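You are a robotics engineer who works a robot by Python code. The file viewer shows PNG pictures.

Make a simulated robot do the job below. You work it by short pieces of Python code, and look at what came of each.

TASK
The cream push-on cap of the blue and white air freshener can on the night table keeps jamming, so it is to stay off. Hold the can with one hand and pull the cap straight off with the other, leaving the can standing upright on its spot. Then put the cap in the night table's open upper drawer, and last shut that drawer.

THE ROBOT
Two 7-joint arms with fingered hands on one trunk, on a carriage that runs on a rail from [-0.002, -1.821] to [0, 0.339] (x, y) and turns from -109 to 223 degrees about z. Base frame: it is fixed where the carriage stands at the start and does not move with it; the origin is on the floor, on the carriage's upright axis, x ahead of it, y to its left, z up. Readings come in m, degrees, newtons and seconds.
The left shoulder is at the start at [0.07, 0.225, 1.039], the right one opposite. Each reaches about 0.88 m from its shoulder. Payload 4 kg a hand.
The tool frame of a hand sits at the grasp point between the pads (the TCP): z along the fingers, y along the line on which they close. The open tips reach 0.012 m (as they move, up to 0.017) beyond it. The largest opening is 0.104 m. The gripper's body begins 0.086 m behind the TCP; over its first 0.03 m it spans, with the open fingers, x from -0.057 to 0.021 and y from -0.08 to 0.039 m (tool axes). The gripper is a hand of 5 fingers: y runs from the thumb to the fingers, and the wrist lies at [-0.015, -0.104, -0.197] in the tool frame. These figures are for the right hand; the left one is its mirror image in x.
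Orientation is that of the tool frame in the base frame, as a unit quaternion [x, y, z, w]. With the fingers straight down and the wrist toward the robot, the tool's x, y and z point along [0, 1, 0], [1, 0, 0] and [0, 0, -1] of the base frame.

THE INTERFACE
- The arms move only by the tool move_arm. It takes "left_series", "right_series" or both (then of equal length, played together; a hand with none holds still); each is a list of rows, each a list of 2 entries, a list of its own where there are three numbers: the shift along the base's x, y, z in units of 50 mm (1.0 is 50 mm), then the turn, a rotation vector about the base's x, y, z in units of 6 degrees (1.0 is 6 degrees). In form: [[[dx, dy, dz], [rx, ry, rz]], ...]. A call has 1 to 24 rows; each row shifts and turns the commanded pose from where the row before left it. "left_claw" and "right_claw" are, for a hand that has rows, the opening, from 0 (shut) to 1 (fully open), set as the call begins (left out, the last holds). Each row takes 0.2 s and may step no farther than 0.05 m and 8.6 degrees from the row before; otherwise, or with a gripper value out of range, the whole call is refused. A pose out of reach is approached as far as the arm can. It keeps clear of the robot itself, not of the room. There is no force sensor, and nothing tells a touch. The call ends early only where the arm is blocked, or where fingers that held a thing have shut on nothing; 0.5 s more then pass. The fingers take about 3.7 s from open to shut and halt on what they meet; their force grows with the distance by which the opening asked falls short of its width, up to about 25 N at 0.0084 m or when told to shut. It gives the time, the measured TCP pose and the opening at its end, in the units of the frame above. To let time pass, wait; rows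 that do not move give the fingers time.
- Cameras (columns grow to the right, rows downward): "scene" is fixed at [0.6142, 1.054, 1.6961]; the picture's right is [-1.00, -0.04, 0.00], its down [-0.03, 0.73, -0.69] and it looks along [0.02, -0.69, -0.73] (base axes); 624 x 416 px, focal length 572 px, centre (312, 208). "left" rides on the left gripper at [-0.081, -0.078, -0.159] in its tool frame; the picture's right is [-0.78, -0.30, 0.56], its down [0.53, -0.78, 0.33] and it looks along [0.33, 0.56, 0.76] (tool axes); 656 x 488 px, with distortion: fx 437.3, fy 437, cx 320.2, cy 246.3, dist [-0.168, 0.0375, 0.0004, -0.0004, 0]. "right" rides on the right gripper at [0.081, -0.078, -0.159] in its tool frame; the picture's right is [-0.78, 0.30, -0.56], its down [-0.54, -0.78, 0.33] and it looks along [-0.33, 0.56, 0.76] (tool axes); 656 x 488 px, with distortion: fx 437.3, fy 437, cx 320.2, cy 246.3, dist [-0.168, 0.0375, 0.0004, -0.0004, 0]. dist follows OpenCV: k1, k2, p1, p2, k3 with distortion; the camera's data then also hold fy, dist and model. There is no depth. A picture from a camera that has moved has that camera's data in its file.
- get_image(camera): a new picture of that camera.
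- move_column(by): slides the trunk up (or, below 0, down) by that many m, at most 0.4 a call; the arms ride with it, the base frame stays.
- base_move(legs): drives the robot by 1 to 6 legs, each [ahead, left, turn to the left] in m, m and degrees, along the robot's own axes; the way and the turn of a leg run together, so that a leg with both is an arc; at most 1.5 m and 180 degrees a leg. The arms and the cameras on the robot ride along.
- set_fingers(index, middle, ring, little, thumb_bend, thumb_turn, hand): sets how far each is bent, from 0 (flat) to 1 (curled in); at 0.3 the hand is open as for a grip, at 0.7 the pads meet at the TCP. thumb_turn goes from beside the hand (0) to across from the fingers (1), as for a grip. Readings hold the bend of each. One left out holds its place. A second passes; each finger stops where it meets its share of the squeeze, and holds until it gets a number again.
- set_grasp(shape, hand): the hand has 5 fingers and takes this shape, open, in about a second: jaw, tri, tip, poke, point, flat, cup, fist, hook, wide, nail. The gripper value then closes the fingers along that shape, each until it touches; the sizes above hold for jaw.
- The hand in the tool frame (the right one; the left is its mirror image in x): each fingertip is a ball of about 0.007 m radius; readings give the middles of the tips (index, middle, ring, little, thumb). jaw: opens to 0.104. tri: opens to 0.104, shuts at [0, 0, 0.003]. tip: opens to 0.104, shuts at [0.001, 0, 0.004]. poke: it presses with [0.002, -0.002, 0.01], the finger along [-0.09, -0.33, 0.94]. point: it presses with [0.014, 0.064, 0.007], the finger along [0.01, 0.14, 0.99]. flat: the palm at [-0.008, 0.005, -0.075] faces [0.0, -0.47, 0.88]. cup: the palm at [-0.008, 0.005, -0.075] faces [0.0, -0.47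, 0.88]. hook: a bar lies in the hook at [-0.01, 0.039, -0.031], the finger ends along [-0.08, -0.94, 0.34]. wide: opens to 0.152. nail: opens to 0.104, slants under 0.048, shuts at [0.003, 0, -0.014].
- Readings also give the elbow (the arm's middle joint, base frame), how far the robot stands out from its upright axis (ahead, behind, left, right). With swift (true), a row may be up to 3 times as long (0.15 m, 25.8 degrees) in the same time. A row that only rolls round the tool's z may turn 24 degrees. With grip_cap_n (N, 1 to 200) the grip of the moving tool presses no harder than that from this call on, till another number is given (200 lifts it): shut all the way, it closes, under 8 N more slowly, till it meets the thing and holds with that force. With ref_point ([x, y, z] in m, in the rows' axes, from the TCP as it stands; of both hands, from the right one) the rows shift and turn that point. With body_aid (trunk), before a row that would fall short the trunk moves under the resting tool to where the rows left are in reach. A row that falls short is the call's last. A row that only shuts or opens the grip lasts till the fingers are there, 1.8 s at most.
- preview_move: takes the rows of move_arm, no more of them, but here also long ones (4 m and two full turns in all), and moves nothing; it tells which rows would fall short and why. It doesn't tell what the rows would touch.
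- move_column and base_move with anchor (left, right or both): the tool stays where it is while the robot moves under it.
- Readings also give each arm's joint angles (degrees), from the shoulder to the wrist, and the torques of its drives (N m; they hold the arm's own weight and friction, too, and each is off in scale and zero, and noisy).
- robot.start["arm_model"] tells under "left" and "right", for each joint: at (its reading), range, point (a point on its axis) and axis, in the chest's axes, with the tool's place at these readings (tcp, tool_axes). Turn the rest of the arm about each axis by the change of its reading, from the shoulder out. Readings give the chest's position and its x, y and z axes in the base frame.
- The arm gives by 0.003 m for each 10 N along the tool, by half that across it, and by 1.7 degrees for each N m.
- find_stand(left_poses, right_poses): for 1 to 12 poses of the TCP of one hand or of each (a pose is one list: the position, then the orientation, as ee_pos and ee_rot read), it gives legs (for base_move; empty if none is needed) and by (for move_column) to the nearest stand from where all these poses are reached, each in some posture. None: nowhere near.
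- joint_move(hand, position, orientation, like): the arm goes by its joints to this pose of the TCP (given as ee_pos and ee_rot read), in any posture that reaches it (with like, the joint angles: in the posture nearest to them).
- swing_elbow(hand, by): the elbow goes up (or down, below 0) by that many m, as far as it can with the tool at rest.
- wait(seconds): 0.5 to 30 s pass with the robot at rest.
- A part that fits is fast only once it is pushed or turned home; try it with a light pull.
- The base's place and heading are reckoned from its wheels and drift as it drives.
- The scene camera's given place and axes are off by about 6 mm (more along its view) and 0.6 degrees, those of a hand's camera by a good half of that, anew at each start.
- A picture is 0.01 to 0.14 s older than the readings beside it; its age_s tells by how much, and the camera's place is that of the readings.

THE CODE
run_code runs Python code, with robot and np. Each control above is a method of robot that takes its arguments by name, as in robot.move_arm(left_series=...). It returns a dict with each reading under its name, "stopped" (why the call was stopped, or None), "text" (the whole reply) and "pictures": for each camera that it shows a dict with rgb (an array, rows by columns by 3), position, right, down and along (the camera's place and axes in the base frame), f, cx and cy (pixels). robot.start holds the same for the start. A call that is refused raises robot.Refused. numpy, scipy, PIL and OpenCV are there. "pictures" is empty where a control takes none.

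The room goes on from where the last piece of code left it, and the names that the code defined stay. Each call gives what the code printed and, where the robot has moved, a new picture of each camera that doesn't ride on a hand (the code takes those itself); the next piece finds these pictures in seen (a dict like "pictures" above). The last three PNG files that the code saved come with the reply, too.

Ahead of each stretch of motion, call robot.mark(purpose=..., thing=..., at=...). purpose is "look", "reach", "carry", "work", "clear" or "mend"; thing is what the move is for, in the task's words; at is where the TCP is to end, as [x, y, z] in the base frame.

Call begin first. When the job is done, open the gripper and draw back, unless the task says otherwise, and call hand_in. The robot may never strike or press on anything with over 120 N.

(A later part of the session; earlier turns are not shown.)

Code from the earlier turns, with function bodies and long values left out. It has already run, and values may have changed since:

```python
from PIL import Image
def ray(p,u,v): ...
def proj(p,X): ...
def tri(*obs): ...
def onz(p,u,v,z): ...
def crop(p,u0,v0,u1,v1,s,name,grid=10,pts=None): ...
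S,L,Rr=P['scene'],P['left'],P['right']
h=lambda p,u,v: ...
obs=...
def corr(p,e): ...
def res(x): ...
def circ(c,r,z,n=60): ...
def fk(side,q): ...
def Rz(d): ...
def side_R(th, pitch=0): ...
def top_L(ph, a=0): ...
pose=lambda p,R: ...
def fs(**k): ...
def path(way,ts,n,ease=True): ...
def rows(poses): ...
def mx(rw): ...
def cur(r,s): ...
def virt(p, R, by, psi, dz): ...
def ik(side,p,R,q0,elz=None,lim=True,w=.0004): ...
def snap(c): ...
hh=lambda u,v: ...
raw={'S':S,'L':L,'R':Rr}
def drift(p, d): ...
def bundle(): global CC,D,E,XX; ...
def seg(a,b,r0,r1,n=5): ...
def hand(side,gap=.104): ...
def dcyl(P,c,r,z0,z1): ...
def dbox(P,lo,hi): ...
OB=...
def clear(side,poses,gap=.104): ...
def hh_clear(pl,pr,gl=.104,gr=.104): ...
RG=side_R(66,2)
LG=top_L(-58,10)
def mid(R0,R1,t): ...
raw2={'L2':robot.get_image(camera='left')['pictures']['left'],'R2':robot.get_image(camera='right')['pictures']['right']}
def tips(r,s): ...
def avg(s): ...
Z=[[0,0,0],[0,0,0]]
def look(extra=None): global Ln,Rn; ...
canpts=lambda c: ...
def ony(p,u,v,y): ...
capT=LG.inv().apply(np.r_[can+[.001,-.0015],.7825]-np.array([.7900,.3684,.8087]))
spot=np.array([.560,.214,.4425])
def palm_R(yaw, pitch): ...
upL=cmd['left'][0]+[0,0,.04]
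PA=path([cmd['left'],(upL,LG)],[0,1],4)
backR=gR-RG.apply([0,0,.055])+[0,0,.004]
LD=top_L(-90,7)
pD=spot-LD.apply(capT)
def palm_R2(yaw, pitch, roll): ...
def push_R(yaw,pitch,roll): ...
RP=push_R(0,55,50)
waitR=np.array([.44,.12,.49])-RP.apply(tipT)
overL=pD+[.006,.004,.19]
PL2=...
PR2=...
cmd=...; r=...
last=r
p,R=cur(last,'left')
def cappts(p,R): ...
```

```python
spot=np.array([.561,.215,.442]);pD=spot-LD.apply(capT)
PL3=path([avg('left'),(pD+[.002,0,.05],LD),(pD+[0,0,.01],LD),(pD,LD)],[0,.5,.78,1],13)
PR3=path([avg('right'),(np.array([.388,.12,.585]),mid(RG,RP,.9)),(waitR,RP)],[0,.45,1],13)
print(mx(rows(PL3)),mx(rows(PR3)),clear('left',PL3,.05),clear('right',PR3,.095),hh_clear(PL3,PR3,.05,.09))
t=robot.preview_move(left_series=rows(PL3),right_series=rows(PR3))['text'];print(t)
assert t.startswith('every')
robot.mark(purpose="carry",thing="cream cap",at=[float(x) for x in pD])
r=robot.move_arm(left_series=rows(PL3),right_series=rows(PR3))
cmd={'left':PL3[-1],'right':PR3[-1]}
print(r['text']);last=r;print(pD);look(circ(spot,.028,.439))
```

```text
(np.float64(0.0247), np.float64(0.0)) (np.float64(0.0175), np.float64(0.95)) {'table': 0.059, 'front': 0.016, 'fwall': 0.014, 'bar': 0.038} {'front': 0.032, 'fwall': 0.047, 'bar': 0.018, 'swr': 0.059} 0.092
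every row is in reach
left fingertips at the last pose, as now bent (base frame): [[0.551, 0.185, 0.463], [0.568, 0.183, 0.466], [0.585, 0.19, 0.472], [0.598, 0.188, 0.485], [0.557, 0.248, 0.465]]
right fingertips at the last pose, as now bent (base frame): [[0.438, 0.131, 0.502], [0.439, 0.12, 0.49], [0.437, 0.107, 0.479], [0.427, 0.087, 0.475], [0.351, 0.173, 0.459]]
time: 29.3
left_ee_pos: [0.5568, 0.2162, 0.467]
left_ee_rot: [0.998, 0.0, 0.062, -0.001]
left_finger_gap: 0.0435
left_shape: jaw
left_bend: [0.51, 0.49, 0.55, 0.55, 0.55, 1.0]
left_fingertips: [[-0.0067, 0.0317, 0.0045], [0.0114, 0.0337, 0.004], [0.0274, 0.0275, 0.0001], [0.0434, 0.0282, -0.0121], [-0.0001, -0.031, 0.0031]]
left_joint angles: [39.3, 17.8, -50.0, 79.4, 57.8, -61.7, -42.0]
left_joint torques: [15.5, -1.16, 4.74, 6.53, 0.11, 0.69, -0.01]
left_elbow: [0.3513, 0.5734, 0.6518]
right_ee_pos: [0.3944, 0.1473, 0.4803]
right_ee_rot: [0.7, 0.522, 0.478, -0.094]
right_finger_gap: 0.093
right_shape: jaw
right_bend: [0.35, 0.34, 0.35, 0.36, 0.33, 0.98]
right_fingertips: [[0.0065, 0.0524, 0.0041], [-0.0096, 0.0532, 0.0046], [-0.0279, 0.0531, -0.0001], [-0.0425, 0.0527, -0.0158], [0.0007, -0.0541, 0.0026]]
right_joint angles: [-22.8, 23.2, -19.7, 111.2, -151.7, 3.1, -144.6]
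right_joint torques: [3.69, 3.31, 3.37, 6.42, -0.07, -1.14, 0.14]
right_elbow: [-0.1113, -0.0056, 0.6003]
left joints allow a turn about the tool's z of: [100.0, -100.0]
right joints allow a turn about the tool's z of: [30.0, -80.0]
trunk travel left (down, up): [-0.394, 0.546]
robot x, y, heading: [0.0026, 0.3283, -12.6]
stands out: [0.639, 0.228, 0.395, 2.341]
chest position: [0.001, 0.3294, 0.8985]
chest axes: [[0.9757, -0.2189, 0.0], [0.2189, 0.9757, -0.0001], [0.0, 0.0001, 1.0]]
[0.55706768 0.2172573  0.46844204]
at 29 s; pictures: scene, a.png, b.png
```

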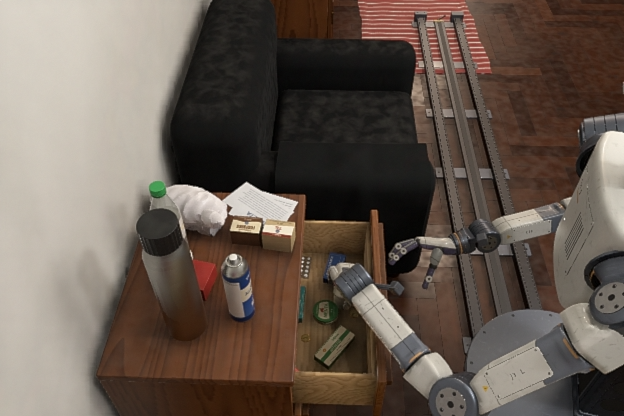

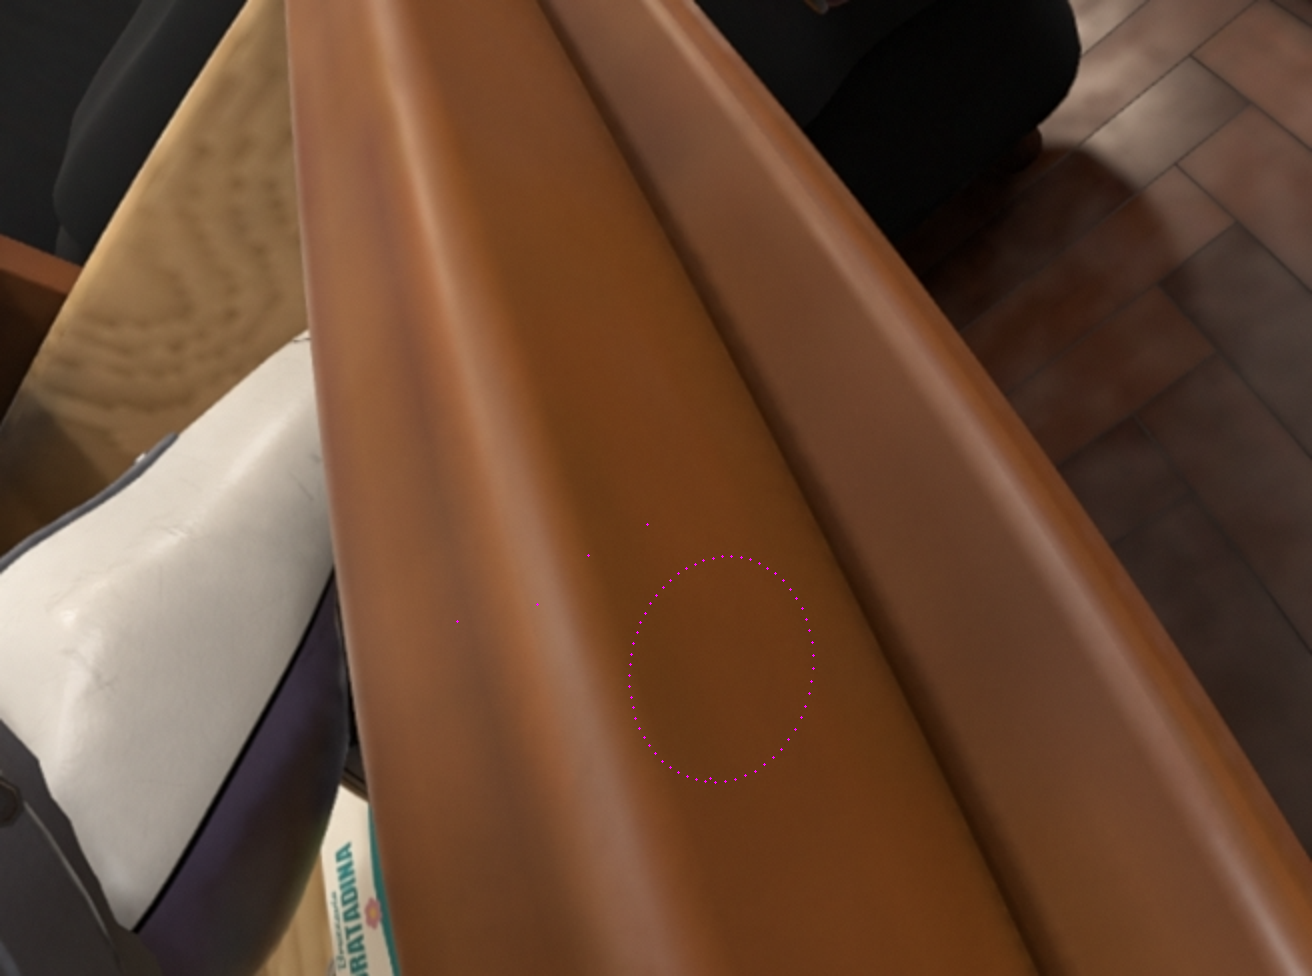

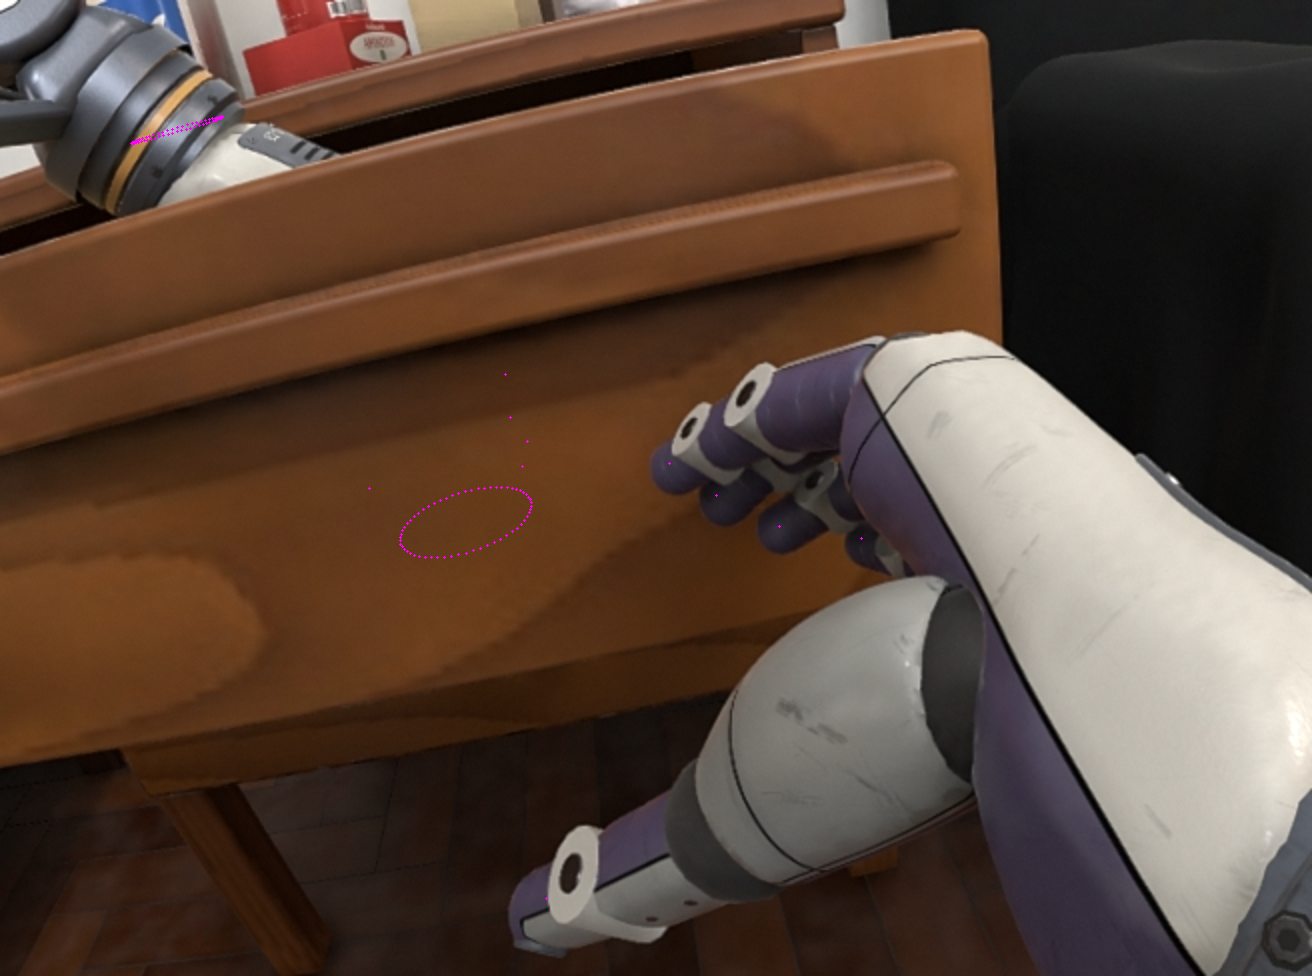

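```python
restL=np.array([.53,.33,.74]);RL=top_L(-75,7)
PL4=path([cmd['left'],(pD+[0,0,.04],LD),(pD+[0,.015,.175],LD),(restL,RL)],[0,.28,.66,1],12)
print(mx(rows(PL4)),clear('left',PL4,.066));print([(p.round(3),round(np.degrees((R*LD.inv()).magnitude()),1)) for p,R in PL4[:6]])
robot.mark(purpose="clear",thing="cream cap",at=[float(x) for x in restL])
r=robot.move_arm(left_series=[Z],left_claw=.63);print(r['stopped'],r['left_finger_gap'],r['left_fingertips'])
if r['left_finger_gap']>.057:
    r=robot.move_arm(left_series=rows(PL4));cmd['left']=PL4[-1]
print(r['text']);last=r;look(circ(spot,.028,.439))
```

```text
(np.float64(0.0417), np.float64(4.07)) {'front': 0.016, 'fwall': 0.014, 'bar': 0.038}
[(array([0.557, 0.217, 0.468]), np.float64(0.0)), (array([0.557, 0.217, 0.472]), np.float64(0.0)), (array([0.557, 0.217, 0.48 ]), np.float64(0.2)), (array([0.557, 0.217, 0.494]), np.float64(0.2)), (array([0.557, 0.217, 0.512]), np.float64(0.1)), (array([0.557, 0.219, 0.542]), np.float64(0.9))]
None 0.0674 [[-0.0055, 0.0404, 0.0047], [0.0108, 0.0402, 0.0048], [0.0278, 0.0395, -0.0005], [0.0429, 0.0414, -0.012], [-0.0002, -0.0413, 0.0024]]
time: 33.6
left_ee_pos: [0.5297, 0.3319, 0.7385]
left_ee_rot: [0.99, 0.129, 0.062, -0.005]
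left_finger_gap: 0.0674
left_shape: jaw
left_bend: [0.44, 0.44, 0.45, 0.45, 0.44, 0.99]
left_fingertips: [[-0.0055, 0.0404, 0.0047], [0.0108, 0.0402, 0.0048], [0.0278, 0.0395, -0.0005], [0.0429, 0.0414, -0.012], [-0.0002, -0.0413, 0.0024]]
left_joint angles: [52.6, 34.9, -34.0, 114.6, 67.8, -91.2, -8.5]
left_joint torques: [14.71, 1.41, 5.04, 3.03, -0.4, 0.83, -0.06]
left_elbow: [0.3908, 0.6628, 0.741]
right_ee_pos: [0.3944, 0.1471, 0.4803]
right_ee_rot: [0.701, 0.521, 0.477, -0.094]
right_finger_gap: 0.0929
right_shape: jaw
right_bend: [0.35, 0.34, 0.35, 0.36, 0.33, 0.98]
right_fingertips: [[0.0065, 0.0524, 0.0041], [-0.0096, 0.0532, 0.0046], [-0.0279, 0.0531, -0.0001], [-0.0425, 0.0527, -0.0158], [0.0007, -0.0541, 0.0026]]
right_joint angles: [-22.8, 23.2, -19.7, 111.2, -151.7, 3.2, -144.6]
right_joint torques: [3.25, 2.36, 4.0, 6.61, -0.17, -0.92, 0.06]
right_elbow: [-0.1104, -0.0042, 0.6033]
left joints allow a turn about the tool's z of: [170.0, -160.0]
trunk travel left (down, up): [-0.394, 0.546]
robot x, y, heading: [0.0026, 0.3283, -12.6]
stands out: [0.64, 0.228, 0.488, 2.341]
chest position: [0.001, 0.3292, 0.8985]
chest axes: [[0.9757, -0.219, -0.0001], [0.219, 0.9757, 0.0001], [0.0001, -0.0001, 1.0]]
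at 34 s; pictures: scene, a.png, b.png
```

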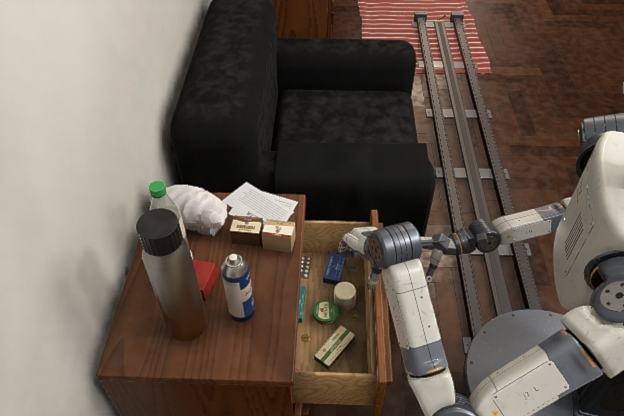

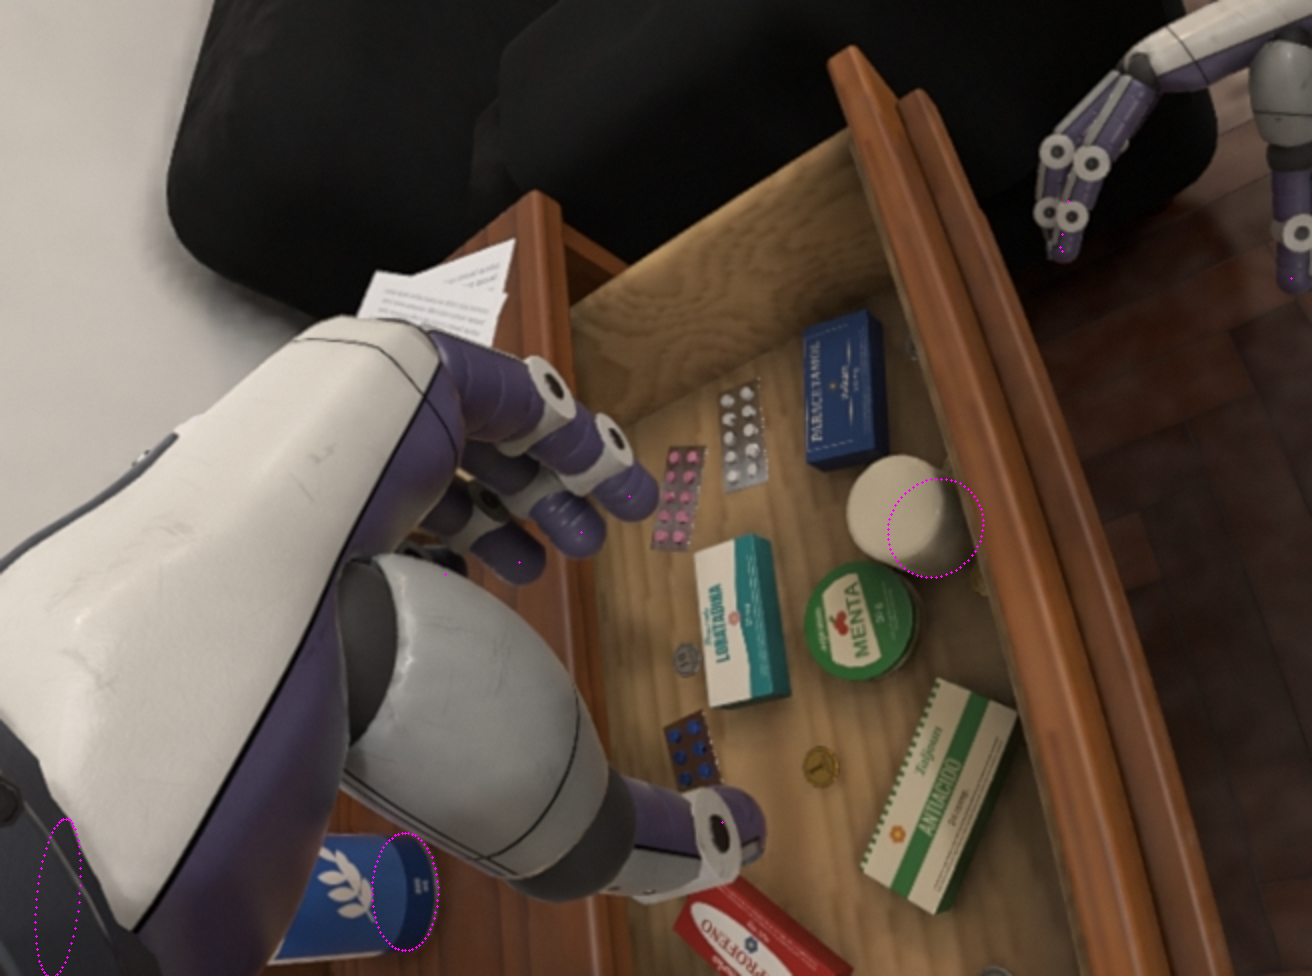

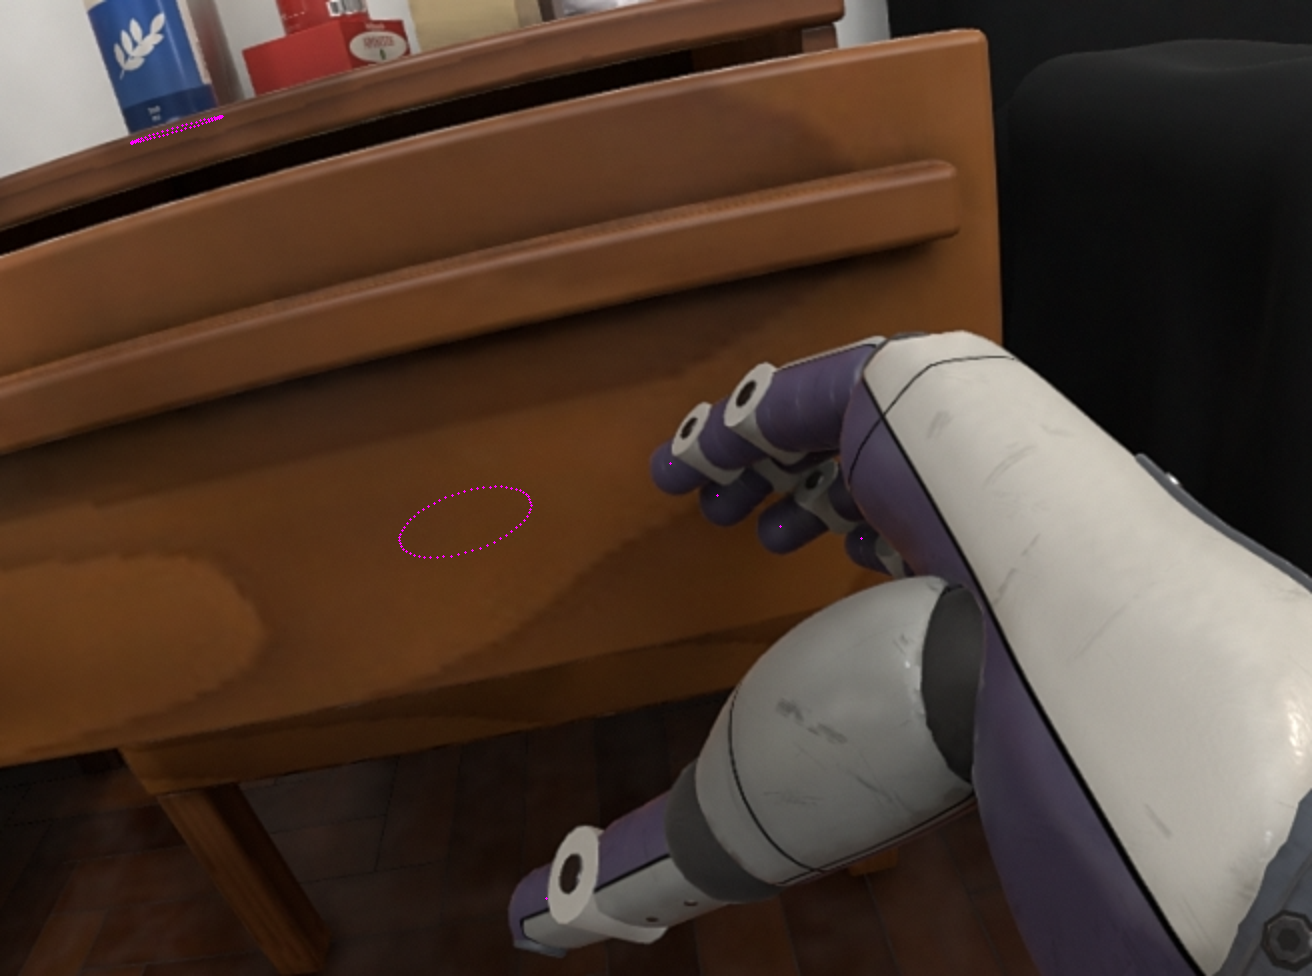

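```python
def onx(p,u,v,x):
    o,d=ray(p,u,v);return (o+d*(x-o[0])/d[0]).round(4)
zb=onx(Rn,*hh(955,236),.465);print('bar bottom',zb,onx(Rn,*hh(600,304),.465),'corner',tri(h(Rn,988,31),h(Ln,857,46)),'panel bottom',onx(Rn,*hh(500,680),.482))
OB['bar']=lambda P:dbox(P,(.464,.043,zb[2]),(.483,.49,.56))
Lopen=Ln
tp=lambda x,y,z:(np.array([x,y,z])-RP.apply([-.010,.053,.0045]),RP)
print(clear('right',[tp(.474,.18,.482)],.093))
PP=[avg('right'),tp(.441,.131,.489),tp(.446,.153,.486),tp(.454,.173,.483),tp(.465,.18,.482),tp(.476,.18,.482)]
for x in (.489,.505,.523,.542,.561,.580,.598,.614,.628,.639,.647,.652,.6555,.658): PP.append(tp(x,.18,.482))
t=robot.preview_move(right_series=rows(PP))['text'];print(t,hh_clear([cmd['left']]*len(PP),PP,.067,.093))
assert t.startswith('every') and clear('right',[tp(.474,.18,.482)],.093).get('bar',1)>.004
robot.mark(purpose="work",thing="upper drawer",at=[float(x) for x in PP[-1][0]])
r=robot.move_arm(right_series=rows(PP));cmd['right']=PP[-1]
print(r['text']);last=r;print(PP[-1][0],tips(r,'right').round(4));look()
Sn=snap('scene');crop(Sn,250,330,350,416,9,'c.png')
```

```text
bar bottom [0.465  0.043  0.5383] [0.465  0.1396 0.5394] corner (array([0.4786, 0.0245, 0.5877]), [np.float64(0.0011), np.float64(0.0011)]) panel bottom [0.482  0.202  0.4147]
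{'front': -0.001, 'fwall': 0.014, 'bar': 0.009}
every row is in reach
right fingertips at the last pose, as now bent (base frame): [[0.656, 0.19, 0.494], [0.657, 0.179, 0.482], [0.655, 0.166, 0.471], [0.644, 0.146, 0.467], [0.569, 0.232, 0.451]] 0.154
time: 37.9
left_ee_pos: [0.5293, 0.3316, 0.7387]
left_ee_rot: [0.99, 0.128, 0.063, -0.006]
left_finger_gap: 0.0674
left_shape: jaw
left_bend: [0.44, 0.44, 0.45, 0.45, 0.44, 0.99]
left_fingertips: [[-0.0055, 0.0404, 0.0047], [0.0108, 0.0402, 0.0048], [0.0278, 0.0395, -0.0005], [0.0429, 0.0414, -0.012], [-0.0002, -0.0413, 0.0024]]
left_joint angles: [52.6, 34.8, -34.1, 114.4, 67.8, -91.2, -8.6]
left_joint torques: [14.43, 1.99, 5.4, 3.28, -0.27, 0.76, 0.0]
left_elbow: [0.3912, 0.6651, 0.7411]
right_ee_pos: [0.6079, 0.2066, 0.4727]
right_ee_rot: [0.701, 0.52, 0.481, -0.088]
right_finger_gap: 0.0936
right_shape: jaw
right_bend: [0.36, 0.36, 0.35, 0.36, 0.33, 0.98]
right_fingertips: [[0.0062, 0.0482, 0.0052], [-0.011, 0.0506, 0.0042], [-0.0279, 0.0531, -0.0001], [-0.0425, 0.0527, -0.0158], [0.0007, -0.0541, 0.0026]]
right_joint angles: [11.3, 4.5, -26.0, 77.2, -153.4, 7.1, -146.7]
right_joint torques: [16.82, -3.36, 4.22, 6.28, -0.13, -1.41, 0.06]
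right_elbow: [0.0981, 0.0598, 0.5696]
right joints allow a turn about the tool's z of: [10.0, -120.0]
trunk travel left (down, up): [-0.394, 0.546]
robot x, y, heading: [0.0026, 0.3283, -12.7]
stands out: [0.682, 0.228, 0.488, 2.341]
chest position: [-0.0013, 0.3288, 0.8995]
chest axes: [[0.9757, -0.219, 0.0013], [0.219, 0.9757, 0.0003], [-0.0013, 0.0, 1.0]]
[0.61200385 0.2068915  0.47248942] [[0.6501 0.1924 0.4929]
 [0.6515 0.1797 0.4811]
 [0.6511 0.165  0.4714]
 [0.6417 0.146  0.4683]
 [0.5654 0.2327 0.4515]]
at 38 s; pictures: scene, a.png, b.png, c.png
```

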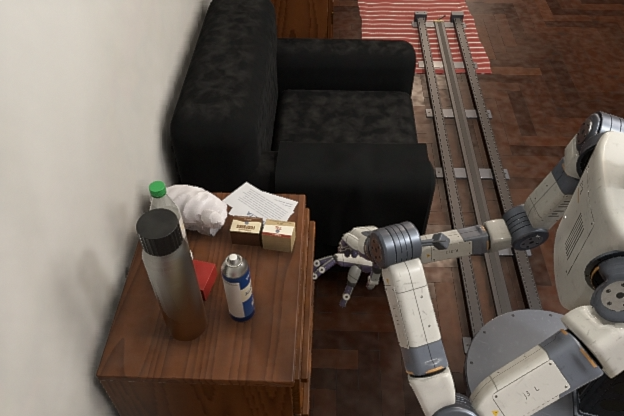

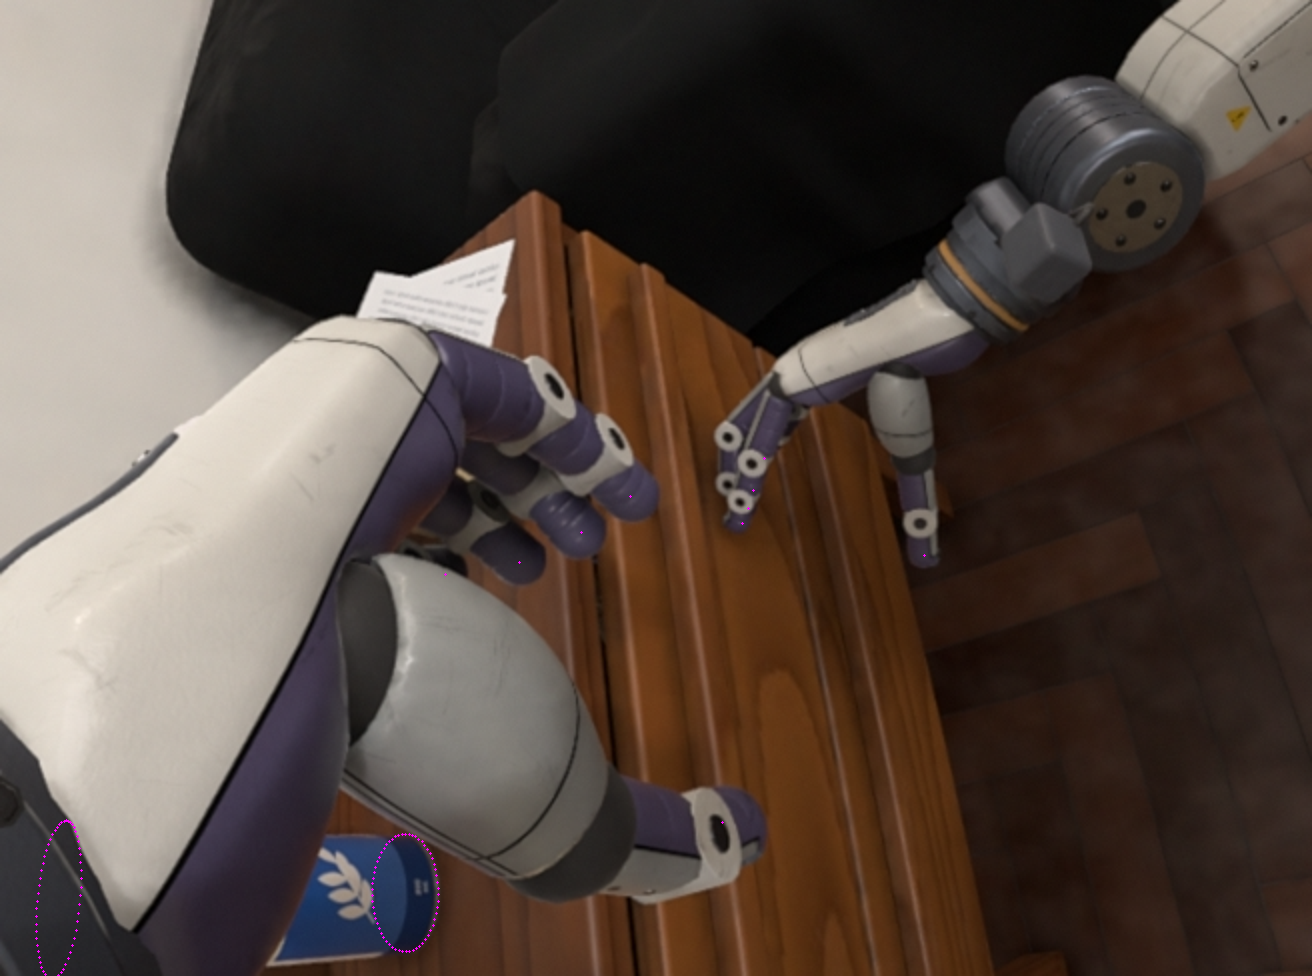

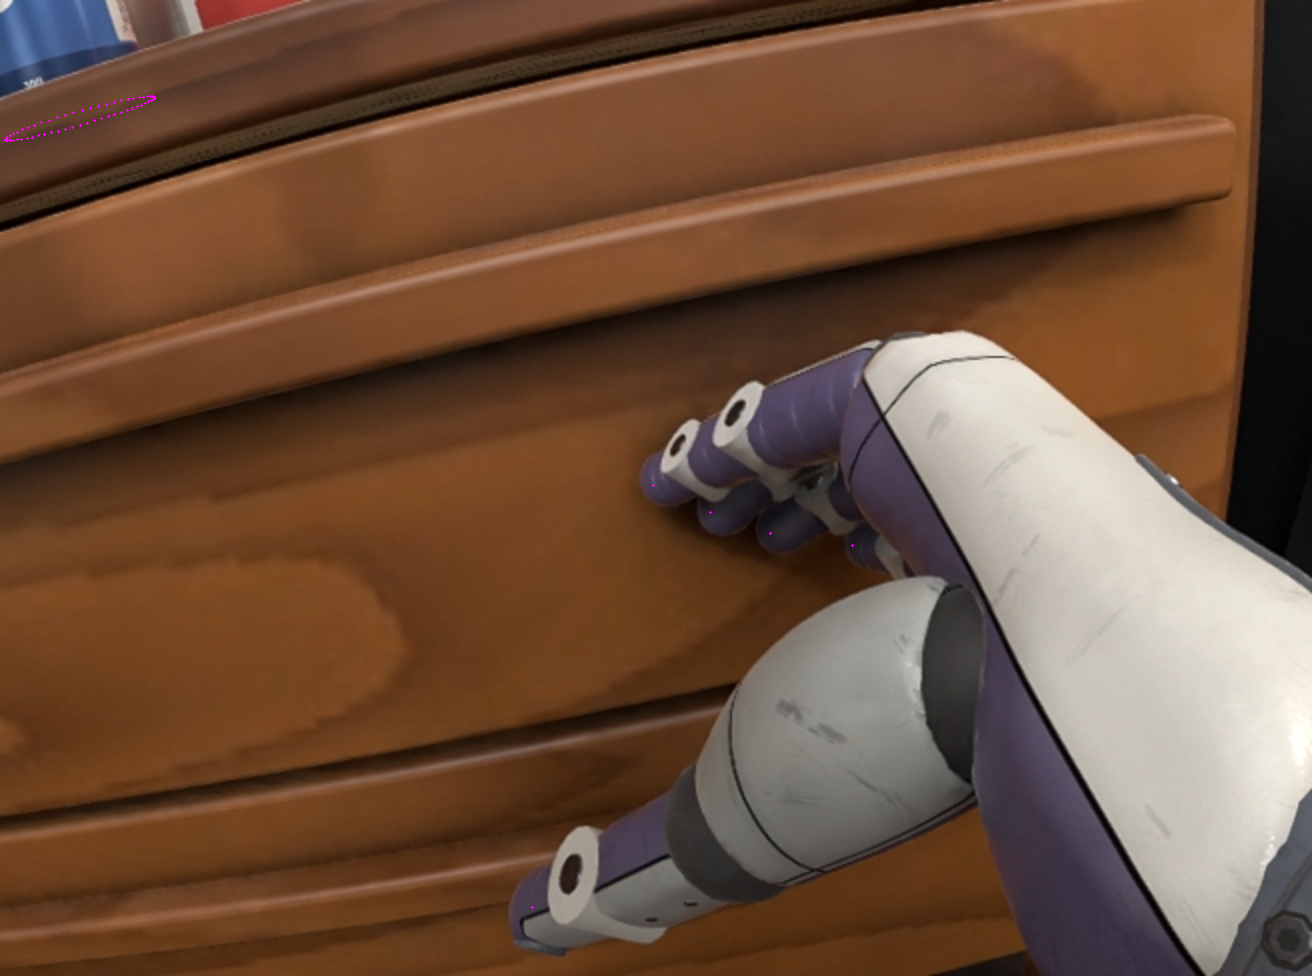

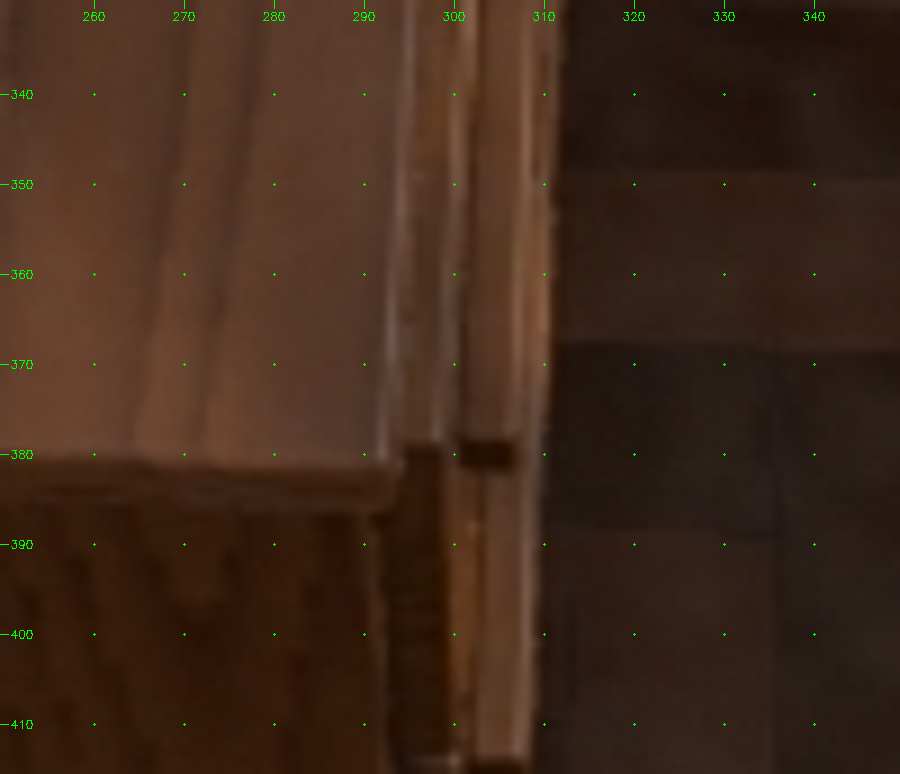

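```python
Sc=CC['S']
print('bars',ony(Sc,307.2,378.5,.4907),ony(Sc,308.5,413.6,.4907))
print('fronts',ony(Sc,298.8,379,.5085),ony(Sc,300.8,414,.5085))
print('left cam',ony(Ln,*hh(588,231),.026),ony(Ln,*hh(761,348),.026))
a=Image.fromarray(np.clip(Sn['rgb'].astype(float)*2.6,0,255).astype('uint8')).crop((275,365,325,416)).resize((900,918),Image.BICUBIC);a.save('a.png')
crop(Ln,250,85,450,240,6,'b.png')
```

```text
bars [0.6456 0.4907 0.5544] [0.6436 0.4907 0.3758]
fronts [0.662  0.5085 0.5869] [0.6604 0.5085 0.4137]
left cam [0.66   0.026  0.5881] [0.6602 0.026  0.406 ]
at 38 s; pictures: a.png, b.png
```

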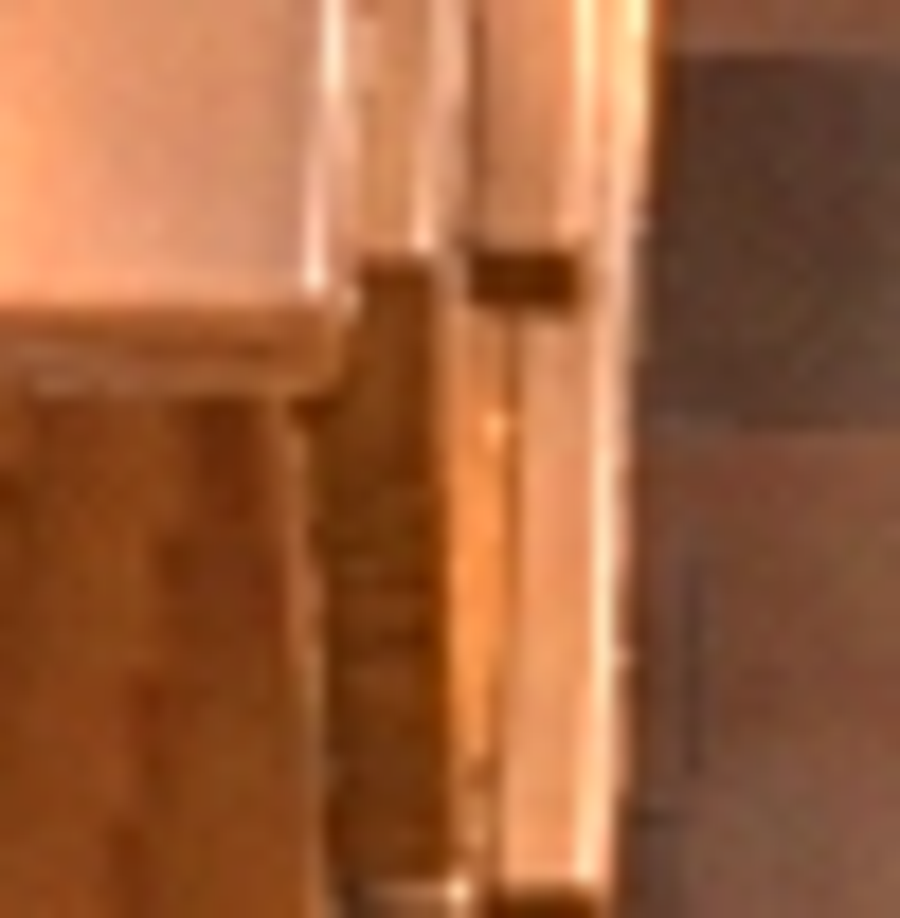

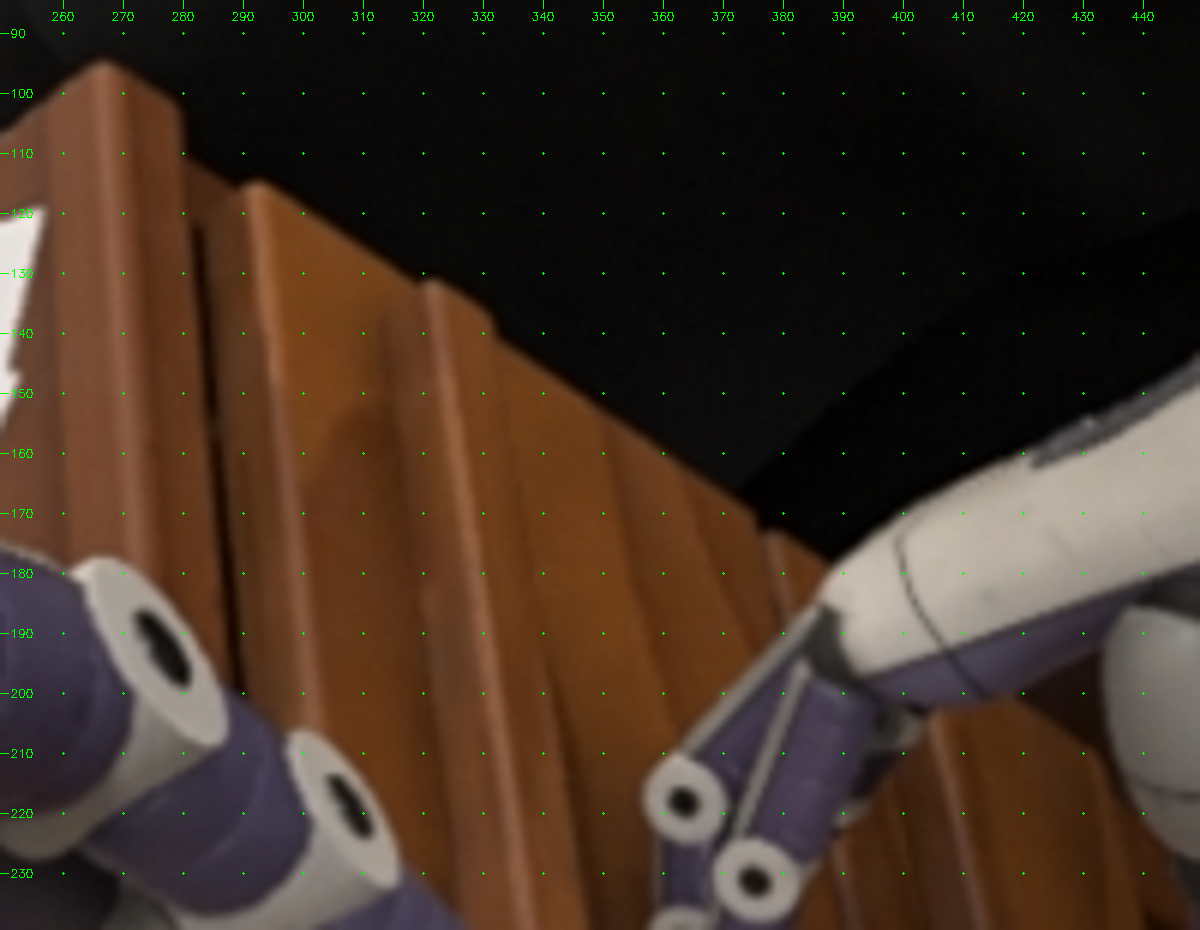

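```python
endp=cmd['right'][0]+[-.12,-.02,.02]
PW=path([cmd['right'],(cmd['right'][0]+[-.035,0,0],RP),(endp,RP)],[0,.4,1],6)
robot.mark(purpose="clear",thing="upper drawer",at=[float(x) for x in endp])
r=robot.move_arm(right_series=rows(PW));last=r;print(r['stopped'],r['right_ee_pos'],r['right_finger_gap'],r['left_finger_gap'])
Sn=snap('scene');Ln=snap('left')
box=(90,165,330,400)
a=np.hstack([np.array(Image.fromarray(p['rgb']).crop(box).resize((720,705),Image.BICUBIC)) for p in (S,Sn)]);Image.fromarray(a).save('a.png')
crop(Ln,250,85,450,240,6,'b.png')
```

```text
None [0.4912, 0.1882, 0.4937] 0.0949 0.0674
at 40 s; pictures: scene, a.png, b.png
```

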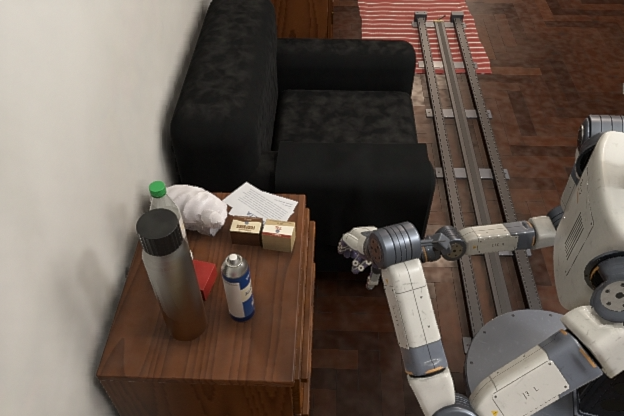

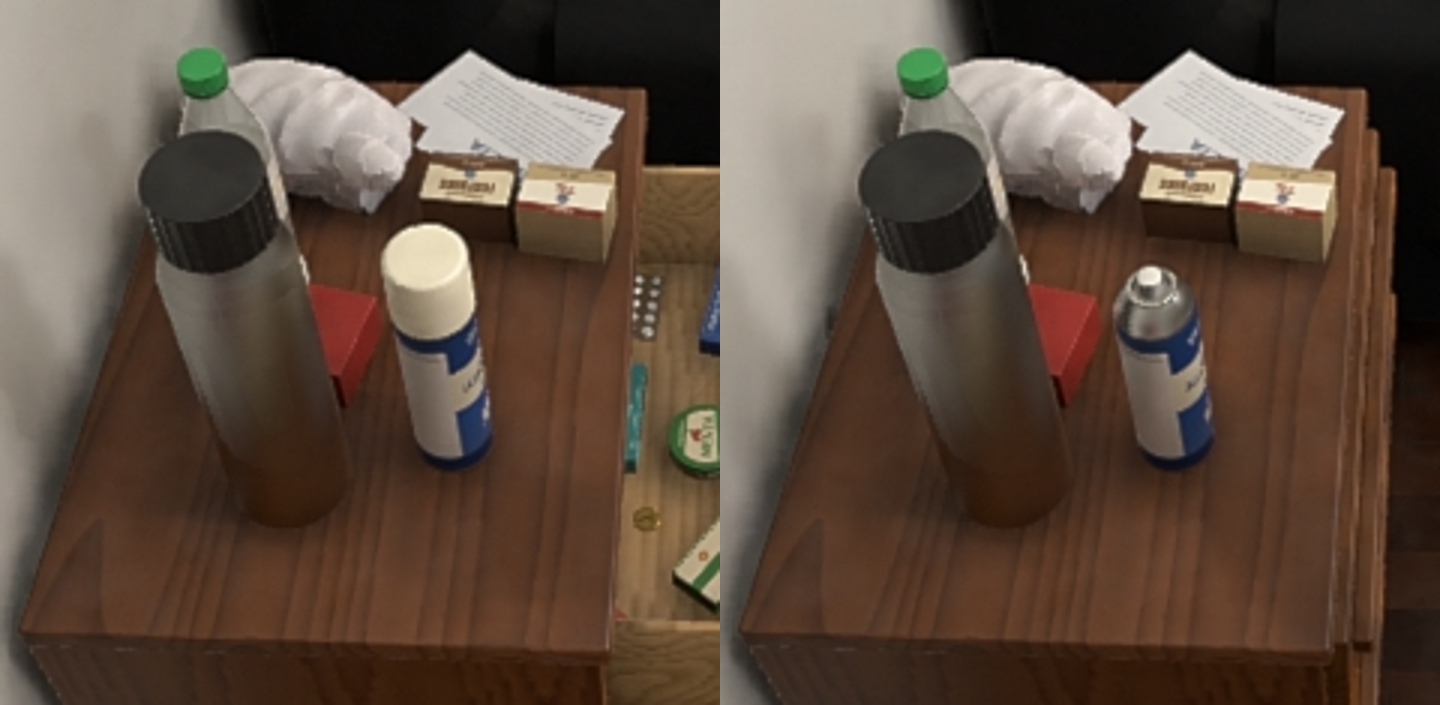

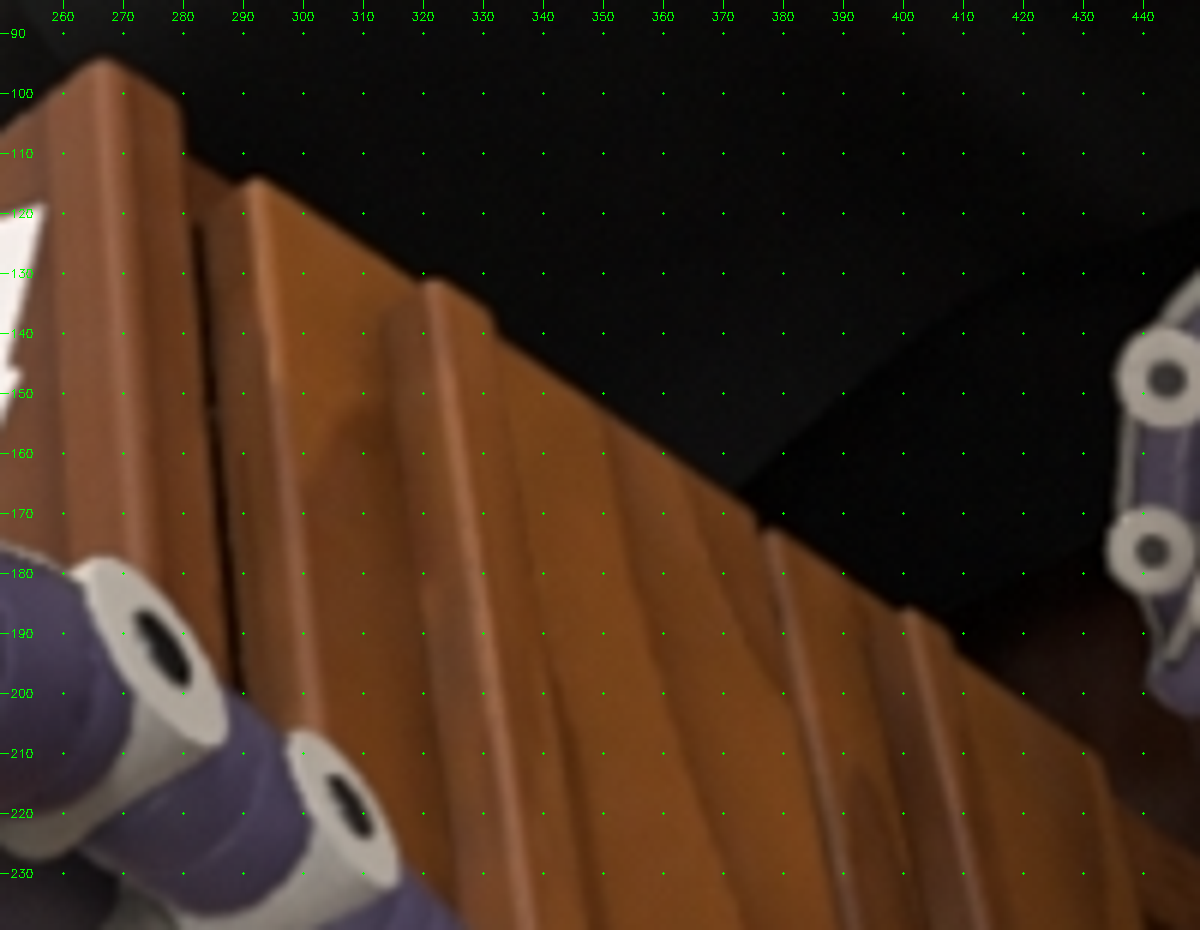

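Request:
hand_in()

```text
Handed in.
```

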